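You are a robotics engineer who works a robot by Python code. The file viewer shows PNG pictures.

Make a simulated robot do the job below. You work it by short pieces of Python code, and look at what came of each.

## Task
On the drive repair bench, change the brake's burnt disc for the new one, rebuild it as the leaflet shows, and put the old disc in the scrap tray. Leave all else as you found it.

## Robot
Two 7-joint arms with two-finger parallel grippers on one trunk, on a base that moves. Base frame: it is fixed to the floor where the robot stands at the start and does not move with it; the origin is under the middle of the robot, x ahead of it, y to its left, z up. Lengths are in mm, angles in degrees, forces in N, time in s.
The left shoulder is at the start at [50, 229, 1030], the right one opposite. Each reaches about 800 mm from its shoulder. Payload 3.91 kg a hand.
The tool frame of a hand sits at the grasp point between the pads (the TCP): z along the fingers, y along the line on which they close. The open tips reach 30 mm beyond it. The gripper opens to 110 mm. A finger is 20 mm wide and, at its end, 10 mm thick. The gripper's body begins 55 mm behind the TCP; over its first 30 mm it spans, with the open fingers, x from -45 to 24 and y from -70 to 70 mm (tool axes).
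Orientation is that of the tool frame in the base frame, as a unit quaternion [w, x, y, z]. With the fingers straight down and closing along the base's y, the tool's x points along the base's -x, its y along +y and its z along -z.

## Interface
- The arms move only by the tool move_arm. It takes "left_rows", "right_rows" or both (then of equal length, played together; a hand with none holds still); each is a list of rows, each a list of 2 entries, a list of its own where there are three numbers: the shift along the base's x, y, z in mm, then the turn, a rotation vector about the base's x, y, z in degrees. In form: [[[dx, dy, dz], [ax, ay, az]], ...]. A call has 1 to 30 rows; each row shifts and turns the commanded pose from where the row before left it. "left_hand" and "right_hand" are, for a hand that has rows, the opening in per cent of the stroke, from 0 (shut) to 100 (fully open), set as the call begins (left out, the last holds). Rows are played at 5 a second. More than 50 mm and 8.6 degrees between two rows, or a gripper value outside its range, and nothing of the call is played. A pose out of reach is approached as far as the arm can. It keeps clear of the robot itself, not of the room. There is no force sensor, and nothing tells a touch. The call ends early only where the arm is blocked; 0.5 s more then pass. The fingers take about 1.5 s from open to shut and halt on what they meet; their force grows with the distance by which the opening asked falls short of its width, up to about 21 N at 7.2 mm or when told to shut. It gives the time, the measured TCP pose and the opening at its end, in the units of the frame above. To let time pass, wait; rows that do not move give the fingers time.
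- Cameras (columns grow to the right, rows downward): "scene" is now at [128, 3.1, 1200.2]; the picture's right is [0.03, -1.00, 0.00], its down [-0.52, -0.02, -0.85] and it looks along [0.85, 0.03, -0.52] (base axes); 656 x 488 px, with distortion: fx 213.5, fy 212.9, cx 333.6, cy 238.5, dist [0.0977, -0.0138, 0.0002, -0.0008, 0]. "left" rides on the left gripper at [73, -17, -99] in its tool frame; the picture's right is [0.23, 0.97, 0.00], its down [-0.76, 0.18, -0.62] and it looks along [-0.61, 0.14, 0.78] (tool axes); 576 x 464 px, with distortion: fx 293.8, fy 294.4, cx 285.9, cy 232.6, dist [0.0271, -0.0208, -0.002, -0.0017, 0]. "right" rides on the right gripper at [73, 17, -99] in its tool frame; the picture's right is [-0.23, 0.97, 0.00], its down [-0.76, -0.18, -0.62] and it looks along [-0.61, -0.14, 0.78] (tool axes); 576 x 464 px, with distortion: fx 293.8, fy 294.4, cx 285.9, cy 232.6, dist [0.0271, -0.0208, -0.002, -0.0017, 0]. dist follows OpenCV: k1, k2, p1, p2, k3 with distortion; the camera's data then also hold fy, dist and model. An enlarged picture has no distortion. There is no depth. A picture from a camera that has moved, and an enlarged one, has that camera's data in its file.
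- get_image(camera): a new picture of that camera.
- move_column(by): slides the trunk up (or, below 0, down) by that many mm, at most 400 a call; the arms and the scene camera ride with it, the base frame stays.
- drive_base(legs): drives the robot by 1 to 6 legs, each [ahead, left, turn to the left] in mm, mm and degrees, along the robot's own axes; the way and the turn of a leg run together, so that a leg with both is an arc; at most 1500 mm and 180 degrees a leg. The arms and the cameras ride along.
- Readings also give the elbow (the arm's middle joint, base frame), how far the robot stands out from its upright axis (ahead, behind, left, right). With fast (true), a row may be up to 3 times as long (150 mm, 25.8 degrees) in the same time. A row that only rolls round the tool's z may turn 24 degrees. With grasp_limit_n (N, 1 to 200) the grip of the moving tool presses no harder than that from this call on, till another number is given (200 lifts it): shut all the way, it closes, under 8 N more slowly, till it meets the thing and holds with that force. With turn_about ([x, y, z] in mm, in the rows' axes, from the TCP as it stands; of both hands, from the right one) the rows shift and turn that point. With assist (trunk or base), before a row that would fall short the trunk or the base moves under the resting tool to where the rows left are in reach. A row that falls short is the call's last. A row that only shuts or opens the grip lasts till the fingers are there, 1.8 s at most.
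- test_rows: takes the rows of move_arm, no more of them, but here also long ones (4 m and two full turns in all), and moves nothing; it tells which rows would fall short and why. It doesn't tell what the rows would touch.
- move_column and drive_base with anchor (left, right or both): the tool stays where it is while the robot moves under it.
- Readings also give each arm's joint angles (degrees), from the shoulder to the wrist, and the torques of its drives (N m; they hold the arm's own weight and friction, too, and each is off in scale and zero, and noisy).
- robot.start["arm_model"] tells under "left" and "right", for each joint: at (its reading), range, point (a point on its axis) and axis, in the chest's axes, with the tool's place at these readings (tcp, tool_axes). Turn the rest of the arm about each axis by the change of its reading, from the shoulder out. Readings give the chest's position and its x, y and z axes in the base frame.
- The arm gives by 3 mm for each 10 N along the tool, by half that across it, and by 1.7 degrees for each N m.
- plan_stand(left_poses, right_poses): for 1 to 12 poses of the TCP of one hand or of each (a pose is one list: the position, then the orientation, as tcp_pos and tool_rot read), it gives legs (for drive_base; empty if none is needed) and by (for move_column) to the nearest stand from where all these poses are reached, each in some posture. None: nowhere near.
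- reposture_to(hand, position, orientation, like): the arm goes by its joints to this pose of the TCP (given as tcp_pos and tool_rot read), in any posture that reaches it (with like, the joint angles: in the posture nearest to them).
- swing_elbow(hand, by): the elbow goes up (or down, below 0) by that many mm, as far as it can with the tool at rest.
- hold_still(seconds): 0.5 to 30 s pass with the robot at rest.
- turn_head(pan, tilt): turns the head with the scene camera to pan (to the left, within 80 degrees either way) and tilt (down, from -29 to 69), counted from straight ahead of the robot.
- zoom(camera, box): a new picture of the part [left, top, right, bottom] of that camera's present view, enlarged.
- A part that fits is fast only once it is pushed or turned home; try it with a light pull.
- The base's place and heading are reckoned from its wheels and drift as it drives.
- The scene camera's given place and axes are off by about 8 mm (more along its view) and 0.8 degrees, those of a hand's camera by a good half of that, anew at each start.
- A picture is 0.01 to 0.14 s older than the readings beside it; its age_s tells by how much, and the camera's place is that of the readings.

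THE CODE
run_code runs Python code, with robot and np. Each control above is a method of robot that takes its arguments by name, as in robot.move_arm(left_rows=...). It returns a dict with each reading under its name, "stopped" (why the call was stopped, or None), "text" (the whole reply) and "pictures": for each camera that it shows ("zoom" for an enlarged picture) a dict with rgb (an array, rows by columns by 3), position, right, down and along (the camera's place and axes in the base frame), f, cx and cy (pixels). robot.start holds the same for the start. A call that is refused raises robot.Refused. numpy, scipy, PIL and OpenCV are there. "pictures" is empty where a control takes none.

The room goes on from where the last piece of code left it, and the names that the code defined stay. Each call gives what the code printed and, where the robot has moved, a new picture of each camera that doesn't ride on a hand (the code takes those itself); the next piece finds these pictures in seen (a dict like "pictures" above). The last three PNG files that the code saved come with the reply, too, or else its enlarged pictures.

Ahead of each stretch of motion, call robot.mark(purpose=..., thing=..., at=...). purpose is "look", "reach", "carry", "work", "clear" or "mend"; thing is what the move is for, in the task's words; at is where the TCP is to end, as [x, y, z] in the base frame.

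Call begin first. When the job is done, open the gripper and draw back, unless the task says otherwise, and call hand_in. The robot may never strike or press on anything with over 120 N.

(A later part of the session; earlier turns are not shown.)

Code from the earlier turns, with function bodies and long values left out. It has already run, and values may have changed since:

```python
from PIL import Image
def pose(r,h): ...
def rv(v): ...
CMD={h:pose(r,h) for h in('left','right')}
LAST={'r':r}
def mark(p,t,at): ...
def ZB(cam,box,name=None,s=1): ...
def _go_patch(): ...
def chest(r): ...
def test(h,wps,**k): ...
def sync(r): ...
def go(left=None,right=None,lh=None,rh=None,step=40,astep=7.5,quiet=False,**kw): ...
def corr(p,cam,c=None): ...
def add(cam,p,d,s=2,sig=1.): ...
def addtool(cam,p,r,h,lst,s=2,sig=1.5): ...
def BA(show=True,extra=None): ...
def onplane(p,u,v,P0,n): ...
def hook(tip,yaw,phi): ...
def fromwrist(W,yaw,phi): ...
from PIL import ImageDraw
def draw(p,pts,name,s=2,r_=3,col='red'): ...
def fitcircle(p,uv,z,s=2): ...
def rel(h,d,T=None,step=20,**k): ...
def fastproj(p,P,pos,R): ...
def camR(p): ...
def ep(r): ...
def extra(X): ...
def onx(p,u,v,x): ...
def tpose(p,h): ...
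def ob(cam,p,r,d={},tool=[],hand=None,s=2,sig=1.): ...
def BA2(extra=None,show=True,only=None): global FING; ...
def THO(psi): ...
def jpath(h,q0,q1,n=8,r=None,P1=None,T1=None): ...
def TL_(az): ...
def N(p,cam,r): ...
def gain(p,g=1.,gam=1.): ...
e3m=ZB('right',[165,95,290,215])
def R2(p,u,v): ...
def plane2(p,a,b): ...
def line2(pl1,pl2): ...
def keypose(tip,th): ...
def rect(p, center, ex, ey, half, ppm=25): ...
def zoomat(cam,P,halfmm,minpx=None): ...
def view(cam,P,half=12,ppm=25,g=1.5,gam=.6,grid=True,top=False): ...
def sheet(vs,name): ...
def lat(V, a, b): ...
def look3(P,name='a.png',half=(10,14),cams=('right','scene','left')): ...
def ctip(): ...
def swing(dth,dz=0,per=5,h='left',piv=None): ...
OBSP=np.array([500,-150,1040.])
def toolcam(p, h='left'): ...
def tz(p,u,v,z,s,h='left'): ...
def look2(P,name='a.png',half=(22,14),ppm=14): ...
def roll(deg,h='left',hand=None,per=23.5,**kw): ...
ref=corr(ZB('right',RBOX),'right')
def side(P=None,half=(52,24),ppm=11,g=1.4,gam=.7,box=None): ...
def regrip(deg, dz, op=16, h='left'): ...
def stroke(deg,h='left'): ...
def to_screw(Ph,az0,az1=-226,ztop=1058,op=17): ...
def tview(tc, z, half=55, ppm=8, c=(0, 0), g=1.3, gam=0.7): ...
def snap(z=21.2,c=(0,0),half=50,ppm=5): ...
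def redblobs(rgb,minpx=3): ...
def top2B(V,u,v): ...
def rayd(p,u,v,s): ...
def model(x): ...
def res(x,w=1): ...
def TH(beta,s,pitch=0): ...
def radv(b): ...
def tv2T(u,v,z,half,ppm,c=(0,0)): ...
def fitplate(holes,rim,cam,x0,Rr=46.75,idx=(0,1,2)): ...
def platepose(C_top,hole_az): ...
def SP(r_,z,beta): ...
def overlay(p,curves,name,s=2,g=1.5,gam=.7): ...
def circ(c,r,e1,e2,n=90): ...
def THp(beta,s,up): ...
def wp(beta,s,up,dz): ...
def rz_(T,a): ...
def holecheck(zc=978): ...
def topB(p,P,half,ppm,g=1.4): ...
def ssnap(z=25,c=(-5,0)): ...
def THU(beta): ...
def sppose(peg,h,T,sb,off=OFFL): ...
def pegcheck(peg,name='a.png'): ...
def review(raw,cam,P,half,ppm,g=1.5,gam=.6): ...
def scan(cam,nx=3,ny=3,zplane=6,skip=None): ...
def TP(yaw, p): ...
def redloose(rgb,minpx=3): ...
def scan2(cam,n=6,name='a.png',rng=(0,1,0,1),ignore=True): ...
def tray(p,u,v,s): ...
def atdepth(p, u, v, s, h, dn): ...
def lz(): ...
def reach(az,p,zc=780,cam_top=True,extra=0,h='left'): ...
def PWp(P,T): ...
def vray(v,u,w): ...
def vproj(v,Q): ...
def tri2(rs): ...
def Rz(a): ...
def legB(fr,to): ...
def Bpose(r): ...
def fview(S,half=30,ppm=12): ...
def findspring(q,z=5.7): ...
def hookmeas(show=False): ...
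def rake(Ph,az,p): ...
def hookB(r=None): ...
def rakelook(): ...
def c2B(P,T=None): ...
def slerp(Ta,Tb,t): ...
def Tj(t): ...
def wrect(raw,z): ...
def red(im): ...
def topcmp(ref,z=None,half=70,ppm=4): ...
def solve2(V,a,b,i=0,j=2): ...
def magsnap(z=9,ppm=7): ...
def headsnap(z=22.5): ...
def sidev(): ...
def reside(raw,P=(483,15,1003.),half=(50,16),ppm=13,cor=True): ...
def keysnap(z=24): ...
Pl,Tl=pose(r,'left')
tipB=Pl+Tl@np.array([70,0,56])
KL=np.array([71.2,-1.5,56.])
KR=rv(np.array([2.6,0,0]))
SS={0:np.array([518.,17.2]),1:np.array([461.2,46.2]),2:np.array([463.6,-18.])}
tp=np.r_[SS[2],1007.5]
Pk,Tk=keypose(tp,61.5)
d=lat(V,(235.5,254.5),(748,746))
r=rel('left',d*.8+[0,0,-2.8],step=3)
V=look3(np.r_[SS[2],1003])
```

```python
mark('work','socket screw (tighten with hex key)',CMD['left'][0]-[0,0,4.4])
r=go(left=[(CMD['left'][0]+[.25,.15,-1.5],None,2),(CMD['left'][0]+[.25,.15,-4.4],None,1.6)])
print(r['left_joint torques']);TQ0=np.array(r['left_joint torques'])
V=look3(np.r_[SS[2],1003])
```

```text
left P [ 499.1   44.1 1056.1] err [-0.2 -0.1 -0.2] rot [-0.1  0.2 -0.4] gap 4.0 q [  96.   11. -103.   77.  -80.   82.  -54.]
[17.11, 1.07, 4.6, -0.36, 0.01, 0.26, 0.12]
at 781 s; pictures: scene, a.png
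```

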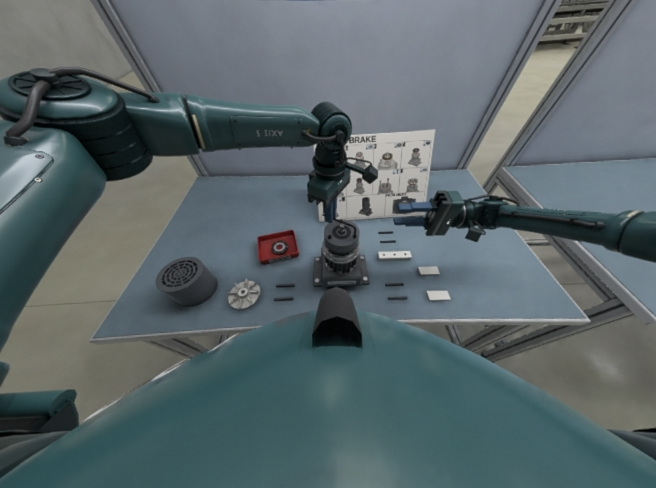

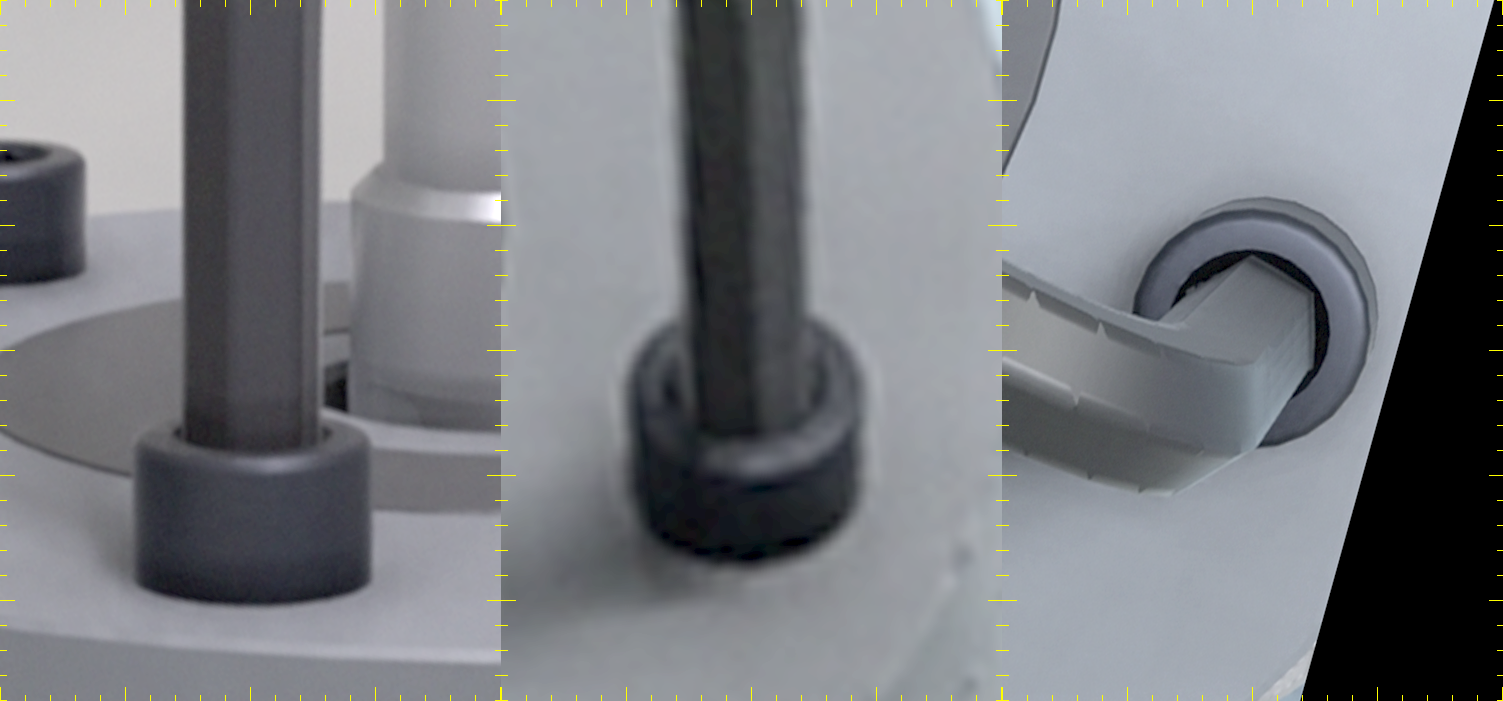

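```python
def keytheta(r=None):
    P,T=pose(r or LAST['r'],'left');x=-(T@KR)[:,0];return np.degrees(np.arctan2(x[1],x[0]))
def keymon():
    r=LAST['r'];raw=ZB('left',[200,10,380,155]);tc=toolcam(raw)
    im=tview(tc,23,half=(14,42),ppm=9,c=(42,0));g=im.astype(float).mean(2)
    I=Image.fromarray(im);D=ImageDraw.Draw(I);D.line([I.width//2,0,I.width//2,I.height],fill='yellow')
    print('theta',round(keytheta(),1),'gap',r['left_finger_gap'],'tq',r['left_joint torques'],'tip',(lambda P,T:(P+T@KL).round(1))(*pose(r,'left')))
    return dict(I=I)
KM=[keymon()]
r=swing(-14,dz=-.6,per=3.5);KM.append(keymon())
sheet(KM+[view('right',np.r_[SS[2],1012],(12,21),ppm=18)],'a.png')
```

```text
theta 61.1 gap 4.0 tq [17.11, 1.07, 4.6, -0.36, 0.01, 0.26, 0.12] tip [ 463.6  -17.8 1000.3]
left P [ 514.2   36.4 1054.9] err [ 0.9  2.4 -0.8] rot [-0.1  0.5 -0.1] gap 4.0 q [  95.    7. -102.   71.  -81.   83.  -70.]
 torq [17.92, 1.29, 4.49, -1.06, -0.32, -0.25, 0.0]
theta 47.4 gap 4.0 tq [17.92, 1.29, 4.49, -1.06, -0.32, -0.25, 0.0] tip [464.8 -15.5 999.4]
at 782 s; pictures: scene, a.png
```

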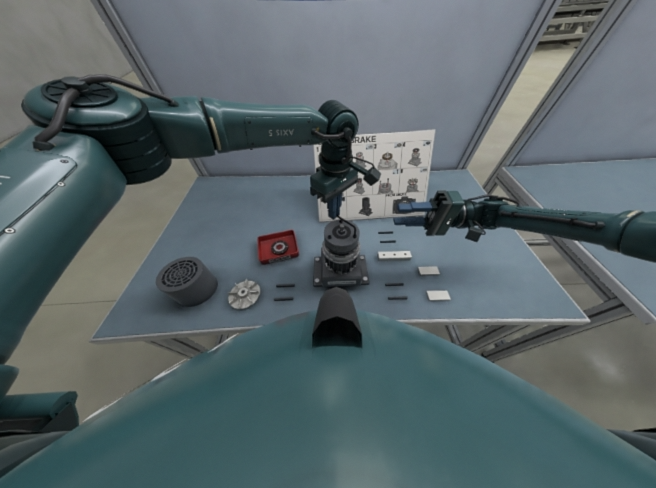

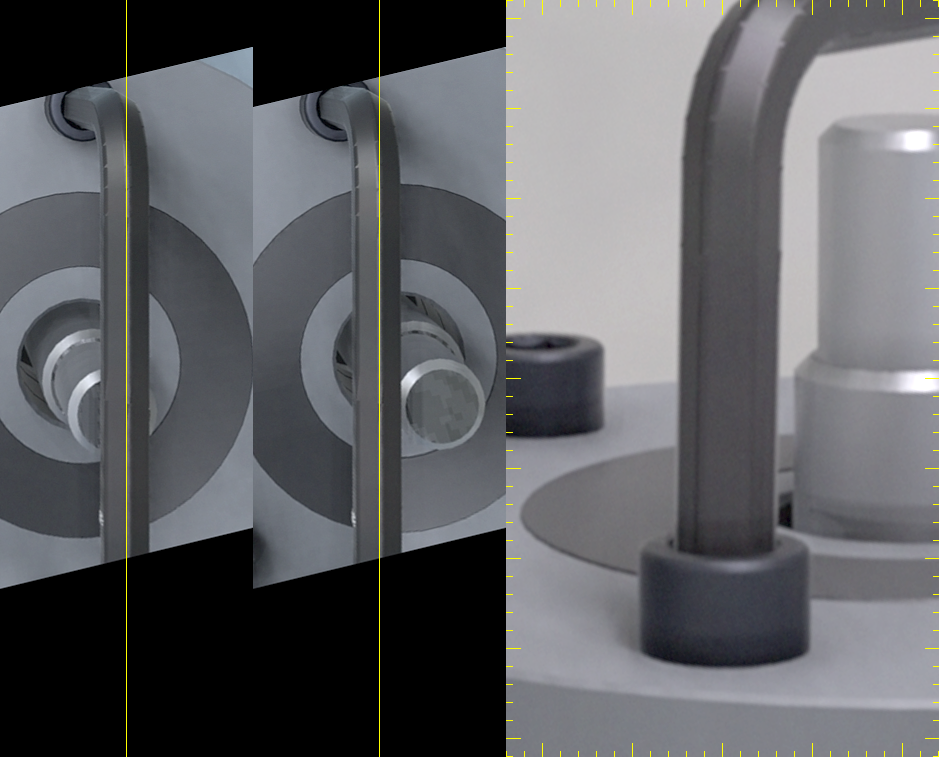

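```python
r=swing(-20,per=4);KM.append(keymon())
sheet(KM+[view('right',np.r_[SS[2],1012],(12,21),ppm=18)],'a.png')
```

```text
left P [ 527.6   15.  1054.9] err [-0.5  0.9 -0.8] rot [0.4 0.1 0.2] gap 4.1 q [  94.    2. -102.   64.  -82.   84.  -92.]
 torq [18.07, 1.29, 4.79, -1.96, -0.69, -0.58, -0.2]
theta 27.7 gap 4.1 tq [18.07, 1.29, 4.79, -1.96, -0.69, -0.58, -0.2] tip [464.  -16.9 998.7]
at 784 s; pictures: scene, a.png
```

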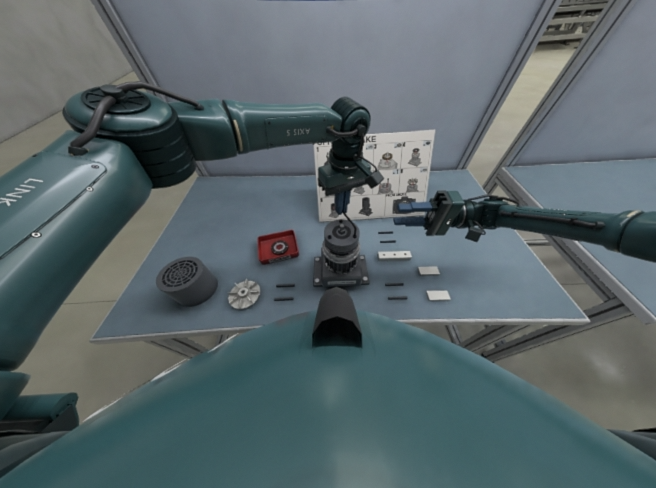

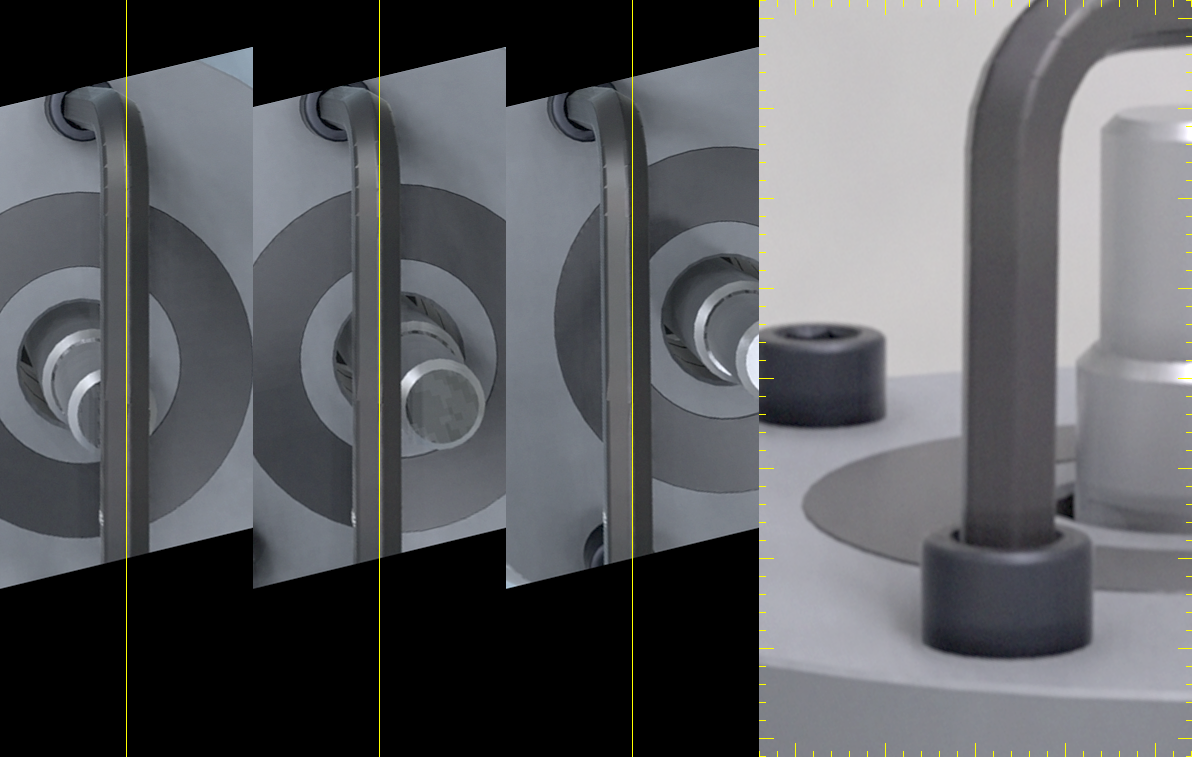

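```python
r=swing(-12,per=3);KM.append(keymon())
sheet(KM+[view('right',np.r_[SS[2],1012],(12,21),ppm=18)],'a.png')
```

```text
left P [ 532.6    2.6 1054.4] err [-0.7  2.5 -1.3] rot [0.5 0.3 0.3] gap 4.1 q [  93.   -1. -101.   59.  -82.   85. -105.]
 torq [18.94, -0.18, 4.71, -0.39, -0.3, -0.78, -0.15]
theta 15.8 gap 4.1 tq [18.94, -0.18, 4.71, -0.39, -0.3, -0.78, -0.15] tip [463.5 -15.3 998.6]
at 785 s; pictures: scene, a.png
```

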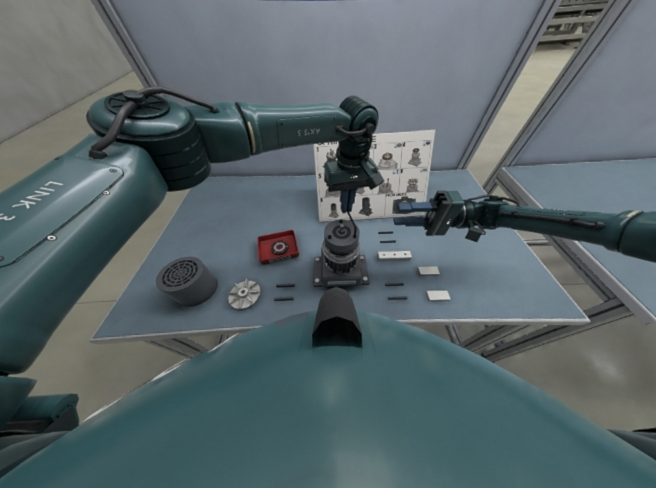

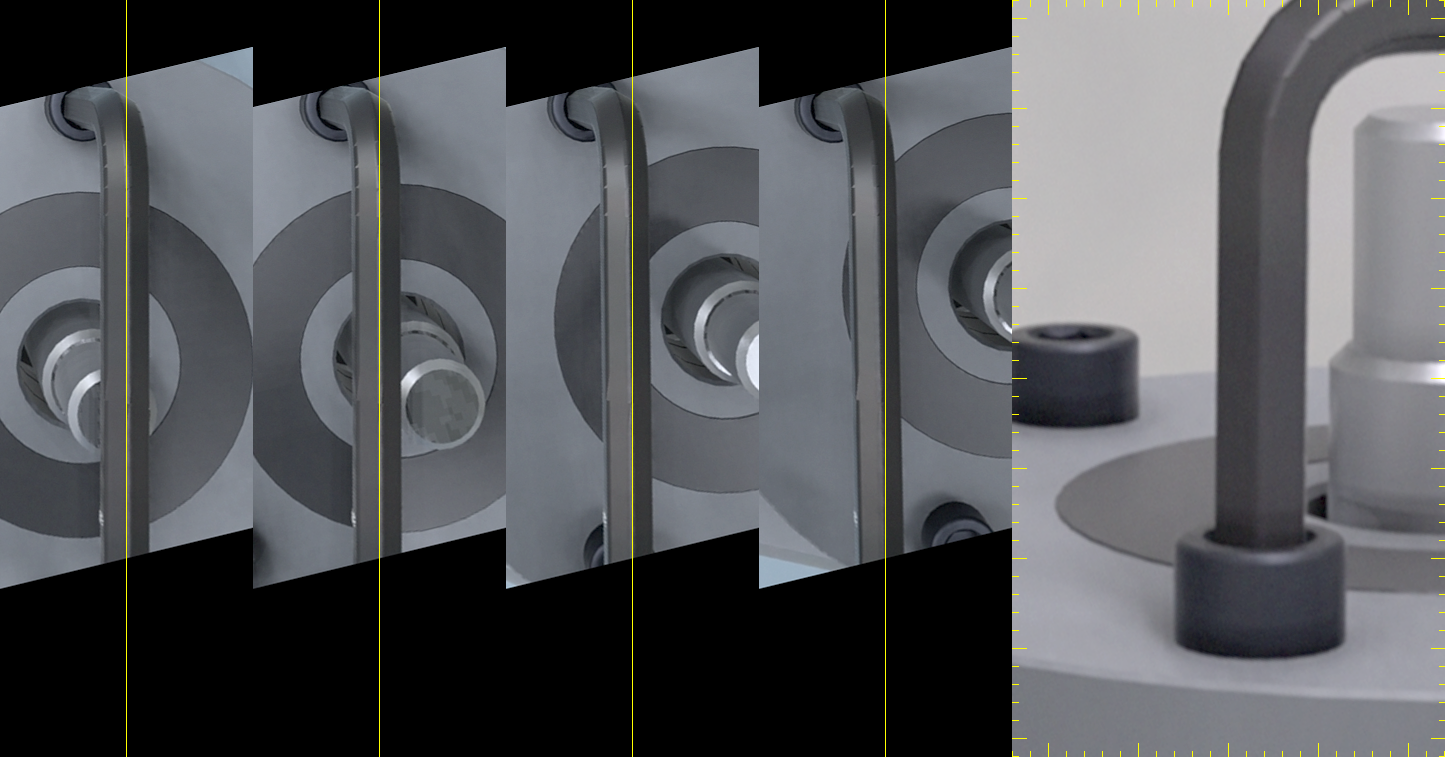

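```python
r=swing(-13,per=2.6);KM.append(keymon())
sheet(KM+[view('right',np.r_[SS[2],1012],(12,21),ppm=18)],'a.png')
```

```text
left P [ 534.9  -13.9 1054.8] err [-0.8  1.9 -0.9] rot [0.3 0.  0.7] gap 4.2 q [  93.   -4. -100.   56.  -83.   85. -118.]
 torq [18.53, 0.66, 4.67, -0.89, -0.21, -1.13, -0.26]
theta 3.2 gap 4.2 tq [18.53, 0.66, 4.67, -0.89, -0.21, -1.13, -0.26] tip [463.7 -16.6 998.8]
at 786 s; pictures: scene, a.png
```

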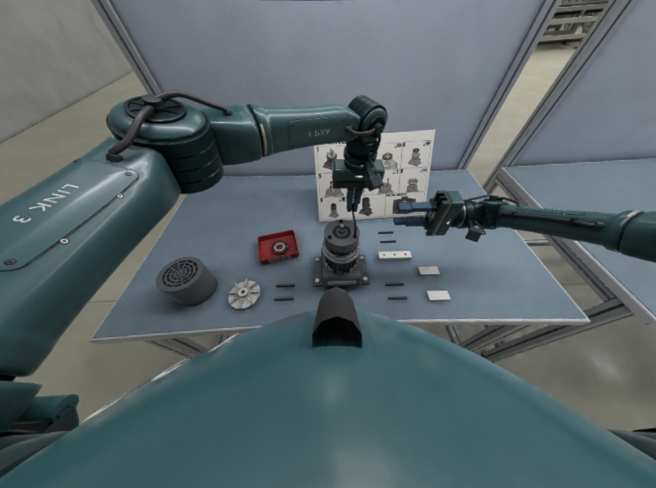

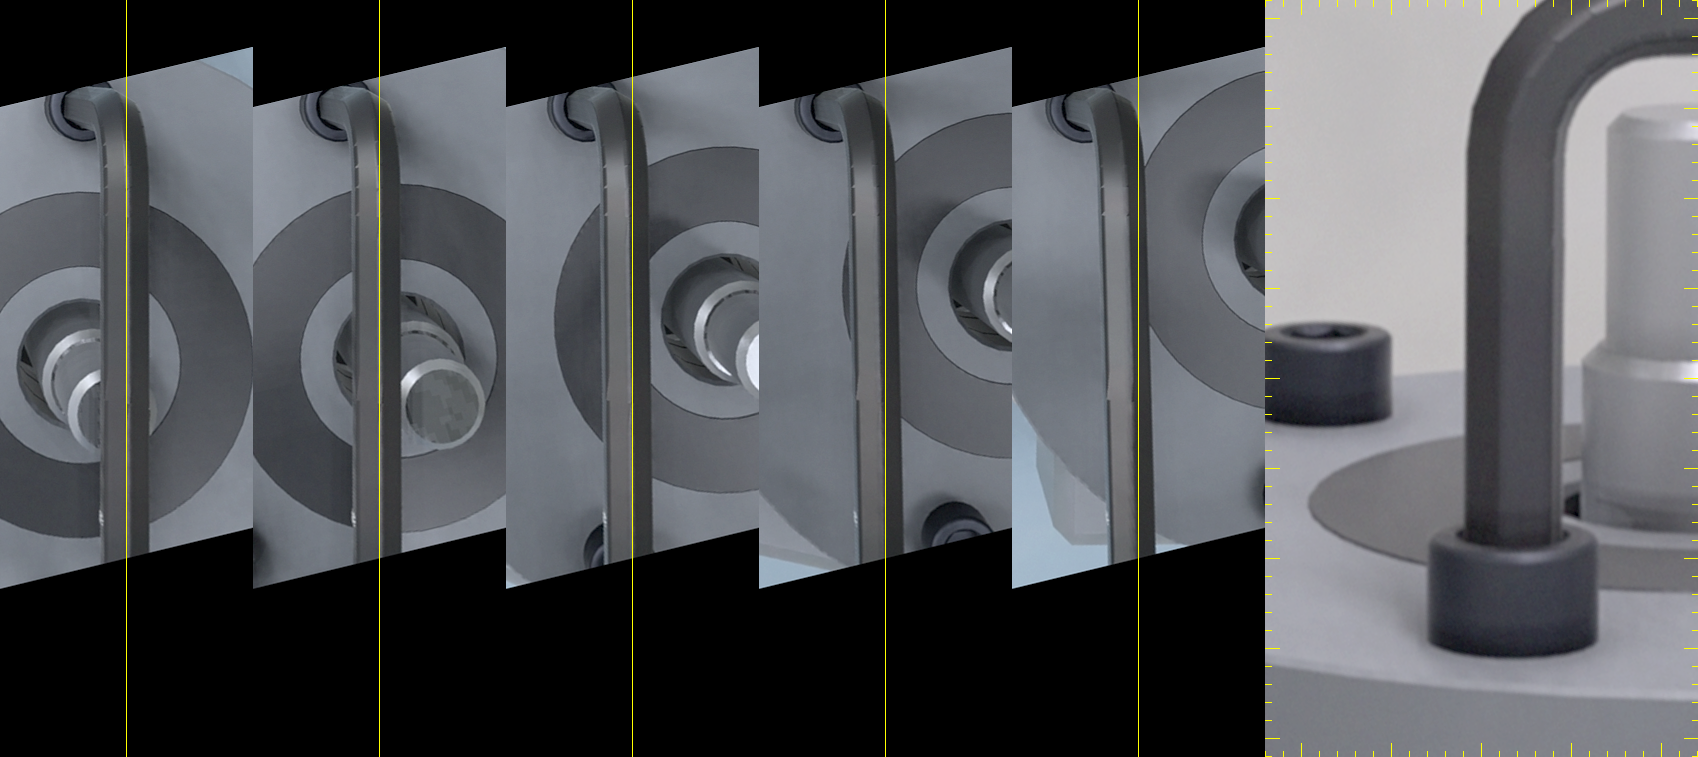

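```python
r=swing(-5,per=1.7);KM.append(keymon())
sheet(KM[-4:]+[view('right',np.r_[SS[2],1012],(12,21),ppm=18)],'a.png')
```

```text
left P [ 534.9  -19.3 1055. ] err [-0.6  2.8 -0.7] rot [0.1 0.  0.4] gap 4.5 q [  92.   -5. -100.   55.  -83.   85. -123.]
 torq [18.95, 0.3, 4.47, -0.91, -0.46, -1.1, -0.34]
theta -2.1 gap 4.5 tq [18.95, 0.3, 4.47, -0.91, -0.46, -1.1, -0.34] tip [463.8 -15.5 999. ]
at 787 s; pictures: scene, a.png
```

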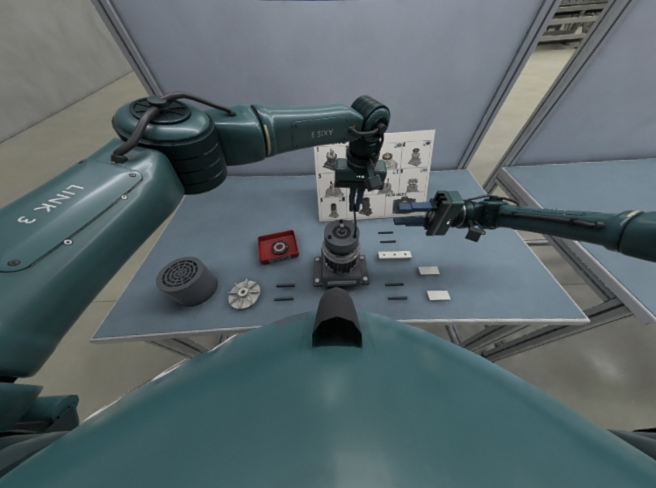

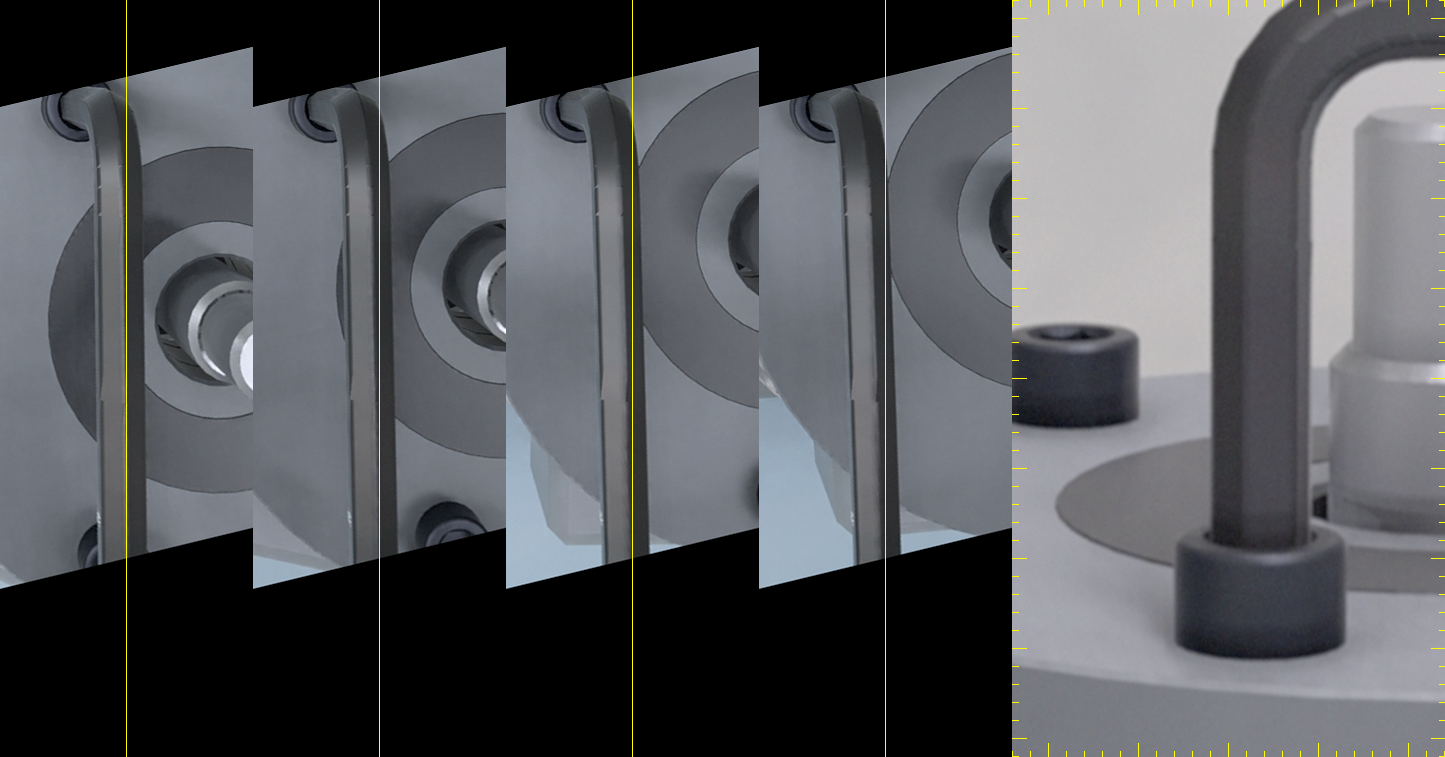

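```python
r=swing(-6,per=1.5);KM.append(keymon())
sheet(KM[-4:]+[view('right',np.r_[SS[2],1012],(12,21),ppm=18)],'a.png')
```

```text
left P [ 534.4  -27.3 1054.9] err [-0.3  2.1 -0.8] rot [0.5 0.1 0.8] gap 4.6 q [  92.   -6. -100.   53.  -84.   85. -129.]
 torq [17.43, -0.38, 4.98, 0.18, 0.09, -1.37, -0.42]
theta -7.7 gap 4.6 tq [17.43, -0.38, 4.98, 0.18, 0.09, -1.37, -0.42] tip [463.9 -16.3 999.2]
at 788 s; pictures: scene, a.png
```

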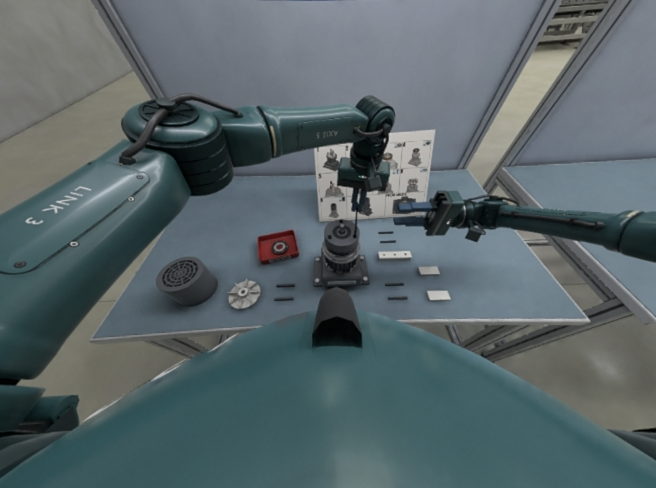

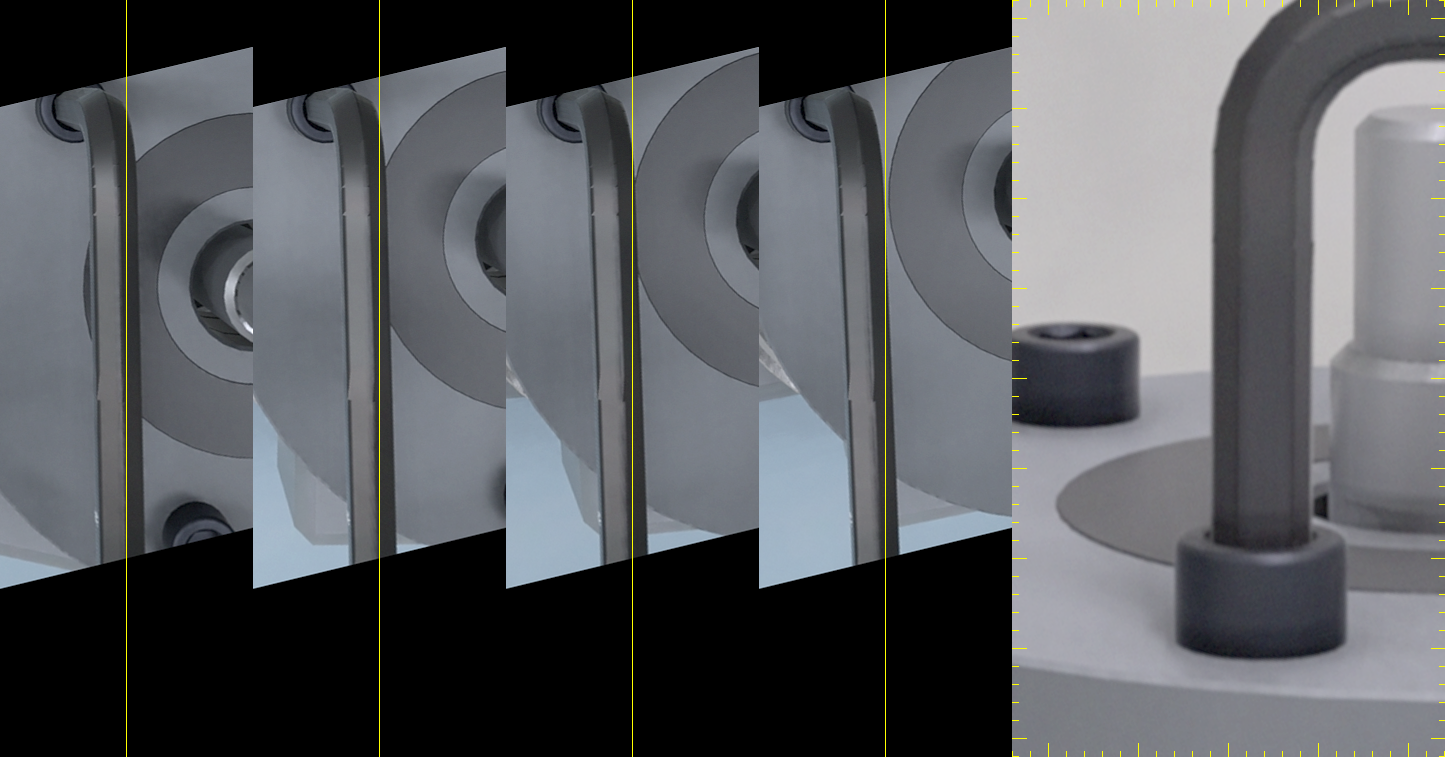

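```python
r=swing(5.5,per=2.8);KM.append(keymon())
r=rel('left',[0,0,12],step=4)
KM.append(keymon())
for n in['e1rr','e2rr','e3rr','g1rr','ref']:
    x=globals()[n];print(n,x['position'].round(1),x['f'],x['rgb'].shape)
for n in['e1l','e2l','e3l','e3k','e3m','e3h','ck','e4l','e4k','g1','g2','g3','m0']:
    x=globals()[n]
    try:
        P_,T_=tpose(x,'left');print(n,P_.round(1),round(np.degrees(np.arctan2(-T_[1,0],-T_[0,0])),1),x['f'])
    except Exception as e: print(n,e)
sheet(KM[-3:]+[view('left',np.r_[SS[2],1003],(12,14),ppm=25,top=True)],'a.png')
```

```text
left P [ 535.6  -22.8 1054.6] err [ 0.1 -0.2 -1.1] rot [-0.1  0.1 -0.1] gap 4.0 q [  92.   -5. -100.   54.  -83.   85. -124.]
 torq [18.71, 1.88, 4.11, -0.96, -0.54, -0.01, 0.06]
theta -3.1 gap 4.0 tq [18.71, 1.88, 4.11, -0.96, -0.54, -0.01, 0.06] tip [464.4 -18.  998.7]
left P [ 535.3  -20.7 1065.9] err [-0.2  2.  -1.8] rot [-0.  -0.  -0.3] gap 4.1 q [  93.   -5. -100.   55.  -83.   86. -124.]
theta -3.3 gap 4.1 tq [18.16, 1.4, 4.07, 0.06, 0.22, 0.12, 0.08] tip [ 464.4  -15.6 1009.8]
e1rr [ 340.9 -142.7 1088.7] 293.8 (464, 576, 3)
e2rr [ 341.2 -142.7 1088.7] 707.9 (461, 576, 3)
e3rr [ 382.3 -245.8 1065.4] 293.8 (464, 576, 3)
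g1rr [ 426.5 -247.9 1059.2] 293.8 (464, 576, 3)
ref [ 423.7 -251.3 1061.6] 916.3 (461, 576, 3)
e1l [ 440.4   14.1 1129. ] 45.7 586.6
e2l [ 437.1   10.1 1093.7] 47.5 586.6
e3l [ 437.    10.2 1093.8] 47.5 686.9
e3k [ 455.4 -146.8 1047.8] 0.1 1536.2
e3m [ 455.4 -146.8 1047.8] 0.1 1137.9
e3h [ 206.1   23.4 1312.7] 130.3 2890.4
ck [ 451.9 -150.2 1048. ] -0.1 1536.2
e4l [ 436.9   12.4 1095.7] 47.5 686.9
e4k [ 455.9 -148.3 1047.2] -0.1 1536.2
g1 [ 463.8   43.6 1041.4] -46.2 1694.2
g2 [571.6 230.8 885.1] -177.2 293.8
g3 [527.2 367.6 847.4] 101.9 293.8
m0 [ 206.3   23.4 1313.2] 130.4 1861.8
at 790 s; pictures: scene, a.png
```

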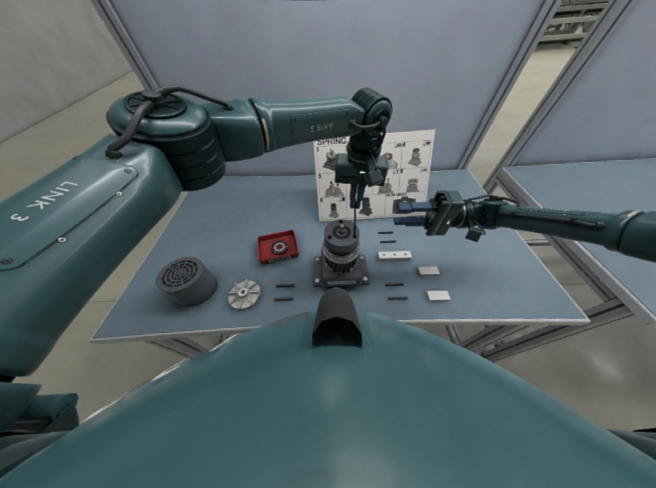

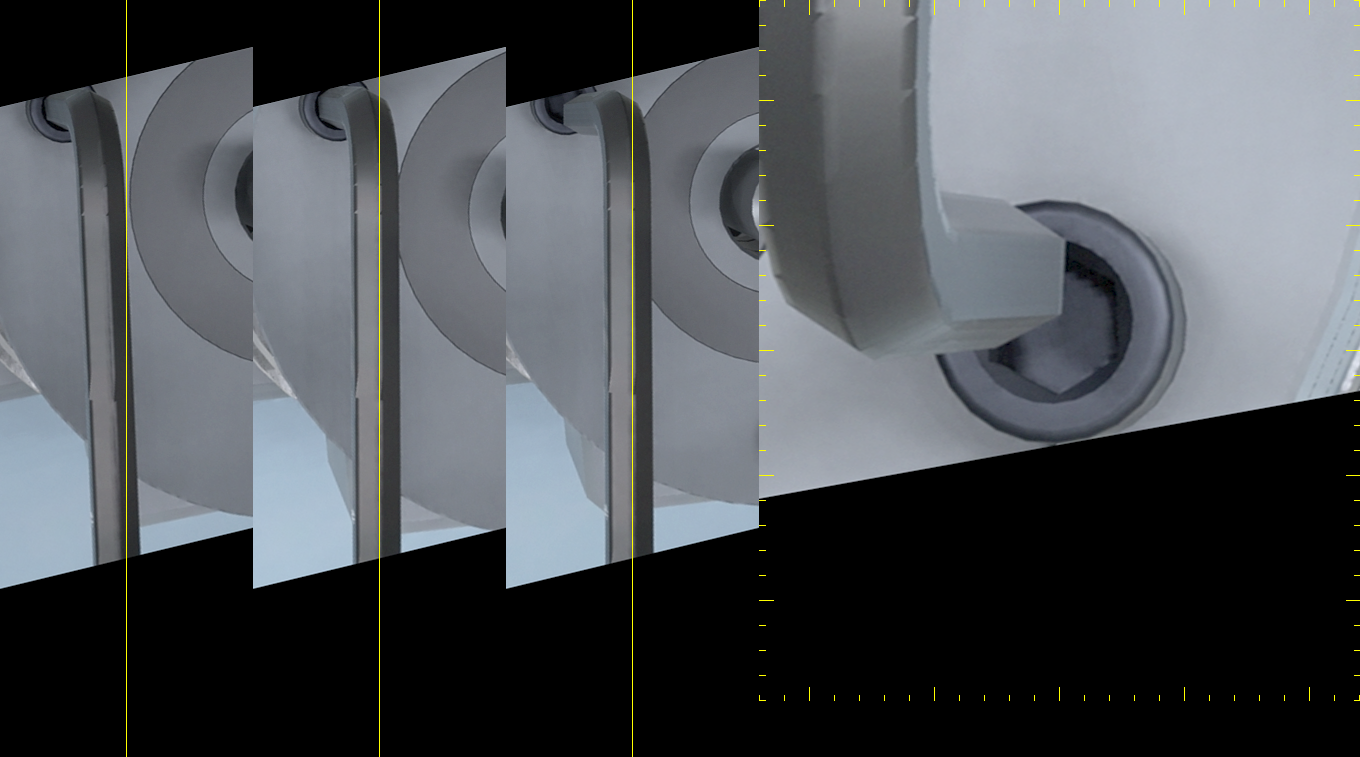

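```python
from scipy import ndimage as ndi
def headsil(raw,P,cor=True,ppm=30):
    p=corr(raw,'right') if cor else dict(raw);p.pop('_R',None);P=np.array(P,float)
    for it in range(2):
        d=P-p['position'];D=np.linalg.norm(d);d/=D;ex=np.cross(d,[0,0,1.]);ex/=np.linalg.norm(ex);ey=np.cross(ex,d)
        im=rect(p,P,ex,ey,(8,7),ppm);g=ndi.gaussian_filter(im.astype(float).mean(2),1.5)
        m=g<(np.percentile(g,10)+np.percentile(g,70))/2;L,n=ndi.label(m);k=np.argmax(ndi.sum(m,L,range(1,n+1)))+1;m=ndi.binary_fill_holes(L==k)
        v,u=ndi.center_of_mass(m);
        if it==0: P=P+ex*(u-g.shape[1]/2)/ppm-ey*(v-g.shape[0]/2)/ppm
    u=int(u);v=int(v);col=m[:,u-20:u+20].sum(0).mean()/ppm;row=m[v-20:v+20].sum(1).mean()/ppm;e=np.arcsin(-d[2])
    return dict(I=Image.fromarray((np.clip(im/255.*1.5,0,1)**.6*255).astype(np.uint8))),(round(col,2),round(row,2),round(np.degrees(e),1),round((col*10/row-9.5*np.sin(e))/np.cos(e),2))
now=view('right',[483,15,1003.],(36,16),ppm=13)['raw']
A_=[];B_=[]
for k,S in enumerate(((519.7,15.7),(463.5,45.7),(465.9,-18.2))):
    a,ra=headsil(e3m,(*S,999.5));b,rb=headsil(now,(S[0]-1.5,S[1],999.5));c,rc=headsil(ref,(*S,999.5),cor=False);print(k,'orig',ra,'now',rb,'loosened',rc);A_.append(a);B_.append(b)
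sheet(A_,'a.png');sheet(B_,'b.png')
```

```text
0 orig (np.float64(7.2), np.float64(9.36), np.float64(12.5), np.float64(5.78)) now (np.float64(14.03), np.float64(10.3), np.float64(12.0), np.float64(11.91)) loosened (np.float64(7.04), np.float64(9.37), np.float64(12.3), np.float64(5.61))
1 orig (np.float64(6.97), np.float64(9.42), np.float64(12.2), np.float64(5.51)) now (np.float64(7.44), np.float64(9.45), np.float64(11.3), np.float64(6.14)) loosened (np.float64(7.86), np.float64(9.94), np.float64(11.6), np.float64(6.11))
2 orig (np.float64(10.41), np.float64(9.59), np.float64(14.9), np.float64(8.69)) now (np.float64(7.74), np.float64(9.52), np.float64(14.1), np.float64(5.99)) loosened (np.float64(8.41), np.float64(10.59), np.float64(14.4), np.float64(5.77))
at 790 s; pictures: a.png, b.png
```

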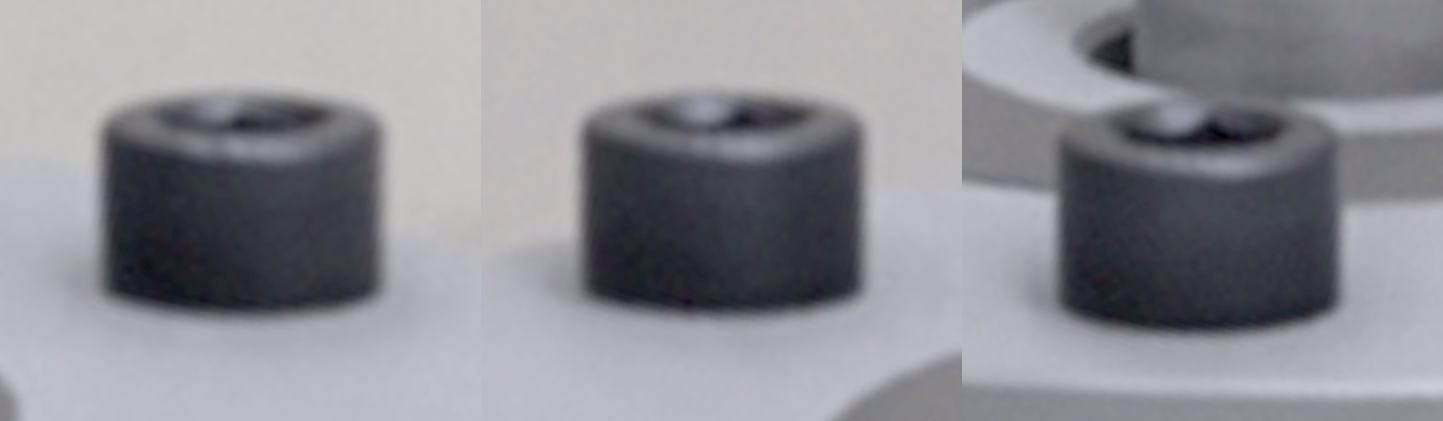

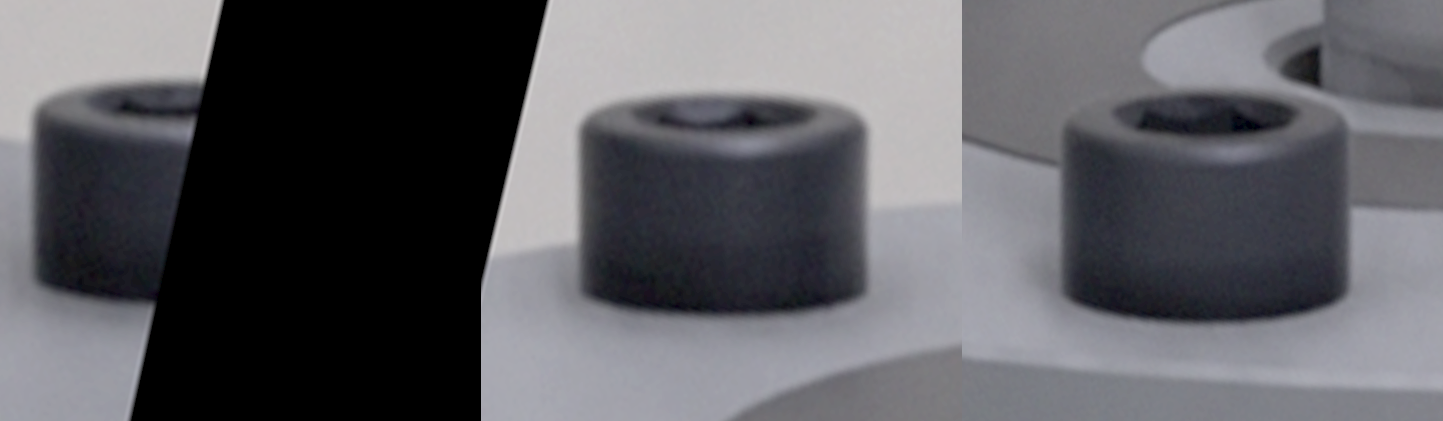

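```python
def keymove(tip1,th1,via=None,n=None):
    tip0=ctip();T=CMD['left'][1];x=-(T@KR)[:,0];th0=np.degrees(np.arctan2(x[1],x[0]))
    n=n or int(np.ceil(abs(th1-th0)/8.2));w=[]
    for i in range(1,n+1):
        t=i/n;tp=tip0+(np.array(tip1)-tip0)*t+(np.array(via)*np.sin(np.pi*t) if via is not None else 0);w.append(keypose(tp,th0+(th1-th0)*t))
    return w
tp=np.r_[SS[1]+[.6,0],1007.0]
mark('carry','hex key into screw',keypose(tp-[0,0,8],61)[0])
w=keymove(tp+[0,0,3],61,via=[-4,0,2])+[(*keypose(tp,61),3)]
r=go(left=w,astep=8.5)
V=look3(np.r_[SS[1],1003])
```

```text
left P [ 497.2  108.5 1060.6] err [-0.1  0.5 -2.4] rot [-0.1 -0.1 -0.3] gap 4.1 q [  98.   22. -104.   86.  -81.   81.  -57.]
at 792 s; pictures: scene, a.png
```

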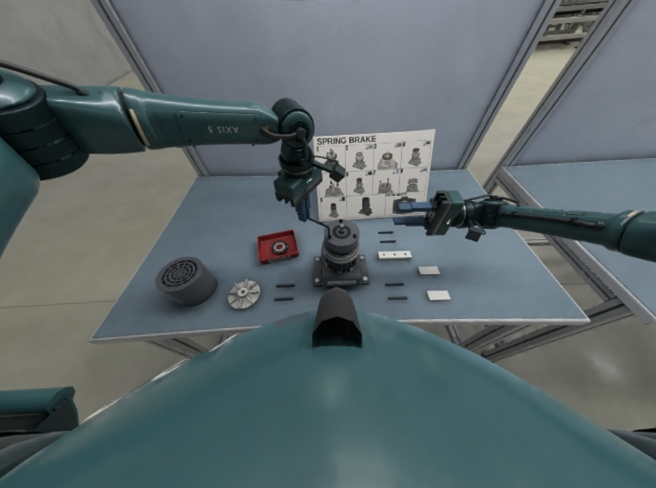

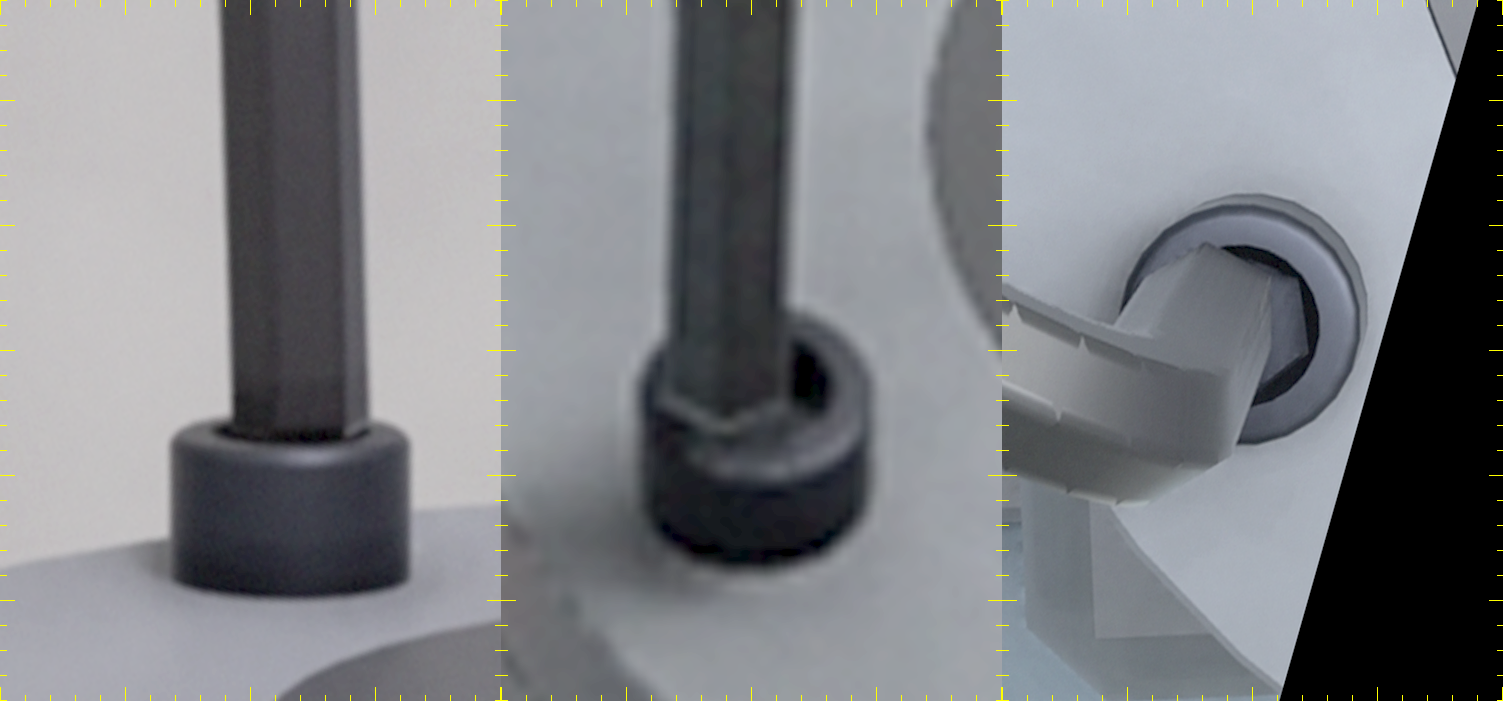

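```python
d=lat(V,(302,291),(727,755));print(d)
Pc,Tc=CMD['left'];KL=np.array([69.9,-2.1,58.3])
tip0=Pc+Tc@KL
tilt=lat(V,(288,302),(737,727))/17;print(np.degrees(tilt))
sdir=Tc.T@(np.array([tilt[0],tilt[1],-1]));sdir/=np.linalg.norm(sdir);xk=np.array([1.,0,0]);xk=xk-sdir*(xk@sdir);xk/=np.linalg.norm(xk)
KR=np.stack([xk,np.cross(sdir,xk),sdir],1);print(sdir*100)
r=go(left=[(*keypose(tip0+d*.85+[0,0,1.2],61),1.5)])
V=look3(np.r_[SS[1],1003])
```

```text
[-0.6 -1.1  0. ]
[2.1 1.4 0. ]
[-3.9 -6.5 99.7]
left P [ 497.7  108.9 1059. ] err [-1.1  0.5 -2.4] rot [ 0.1 -0.  -0.1] gap 4.1 q [  97.   21. -103.   84.  -79.   82.  -59.]
at 793 s; pictures: scene, a.png
```

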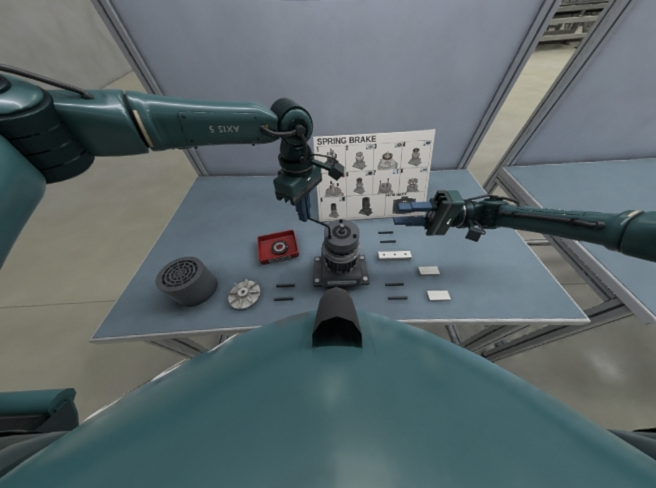

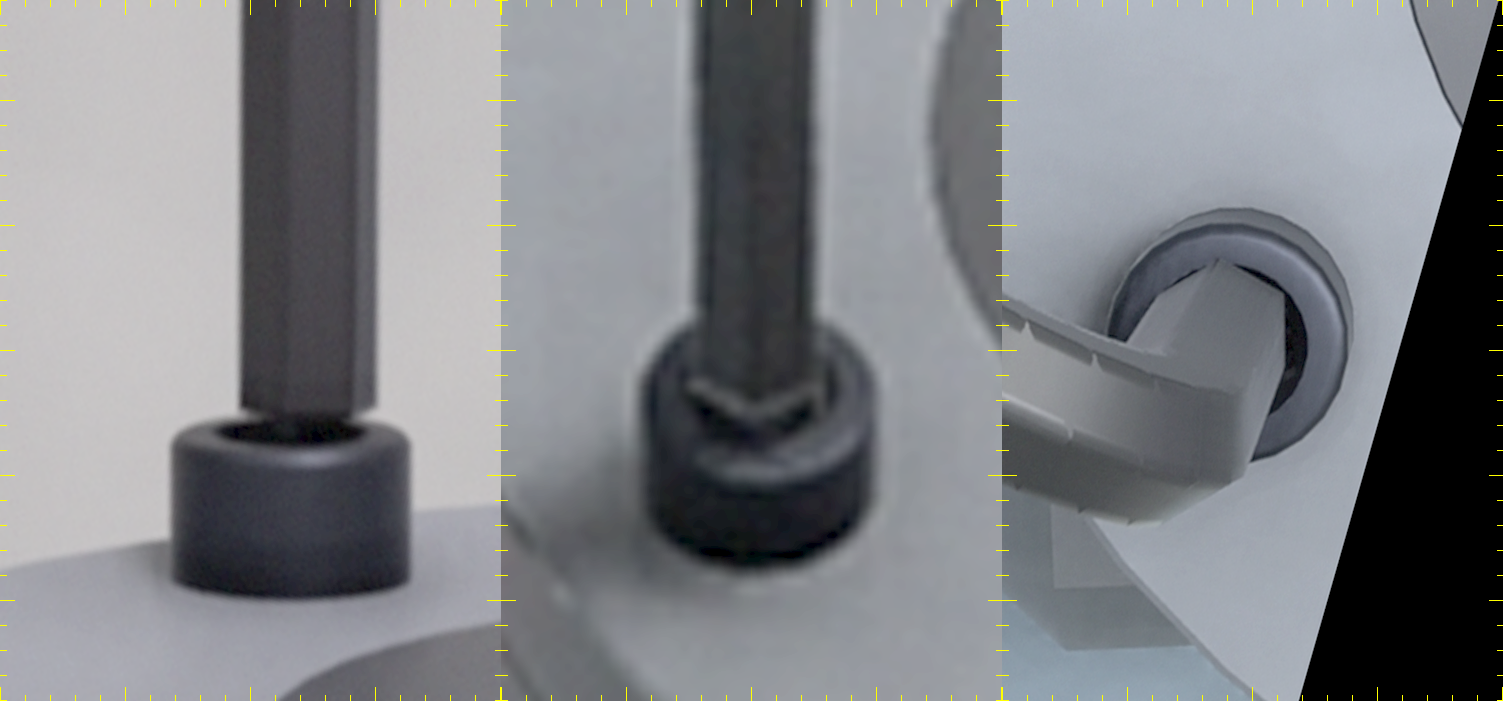

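```python
d=lat(V,(308,291.5),(757,760));print(d)
tip0=ctip();mark('work','socket screw (tighten with hex key)',keypose(tip0-[0,0,4.5],65)[0])
r=go(left=[(*keypose(tip0+d*.85+[0,0,-.3],65),3),(*keypose(tip0+d*.85+[0,0,-4.6],65),1.5)]);print(r['left_joint torques'])
V=look3(np.r_[SS[1],1003]);KM=[keymon()]
```

```text
[-0.7 -0.1  0. ]
left P [ 493.8  111.8 1056.4] err [-0.   1.1 -0.4] rot [ 0.2 -0.1 -0.1] gap 4.1 q [  97.   22. -105.   86.  -78.   80.  -55.]
[16.94, 0.67, 4.63, -0.93, 0.2, -0.02, 0.04]
theta 64.9 gap 4.1 tq [16.94, 0.67, 4.63, -0.93, 0.2, -0.02, 0.04] tip [ 461.8   47.4 1000.6]
at 795 s; pictures: scene, a.png
```

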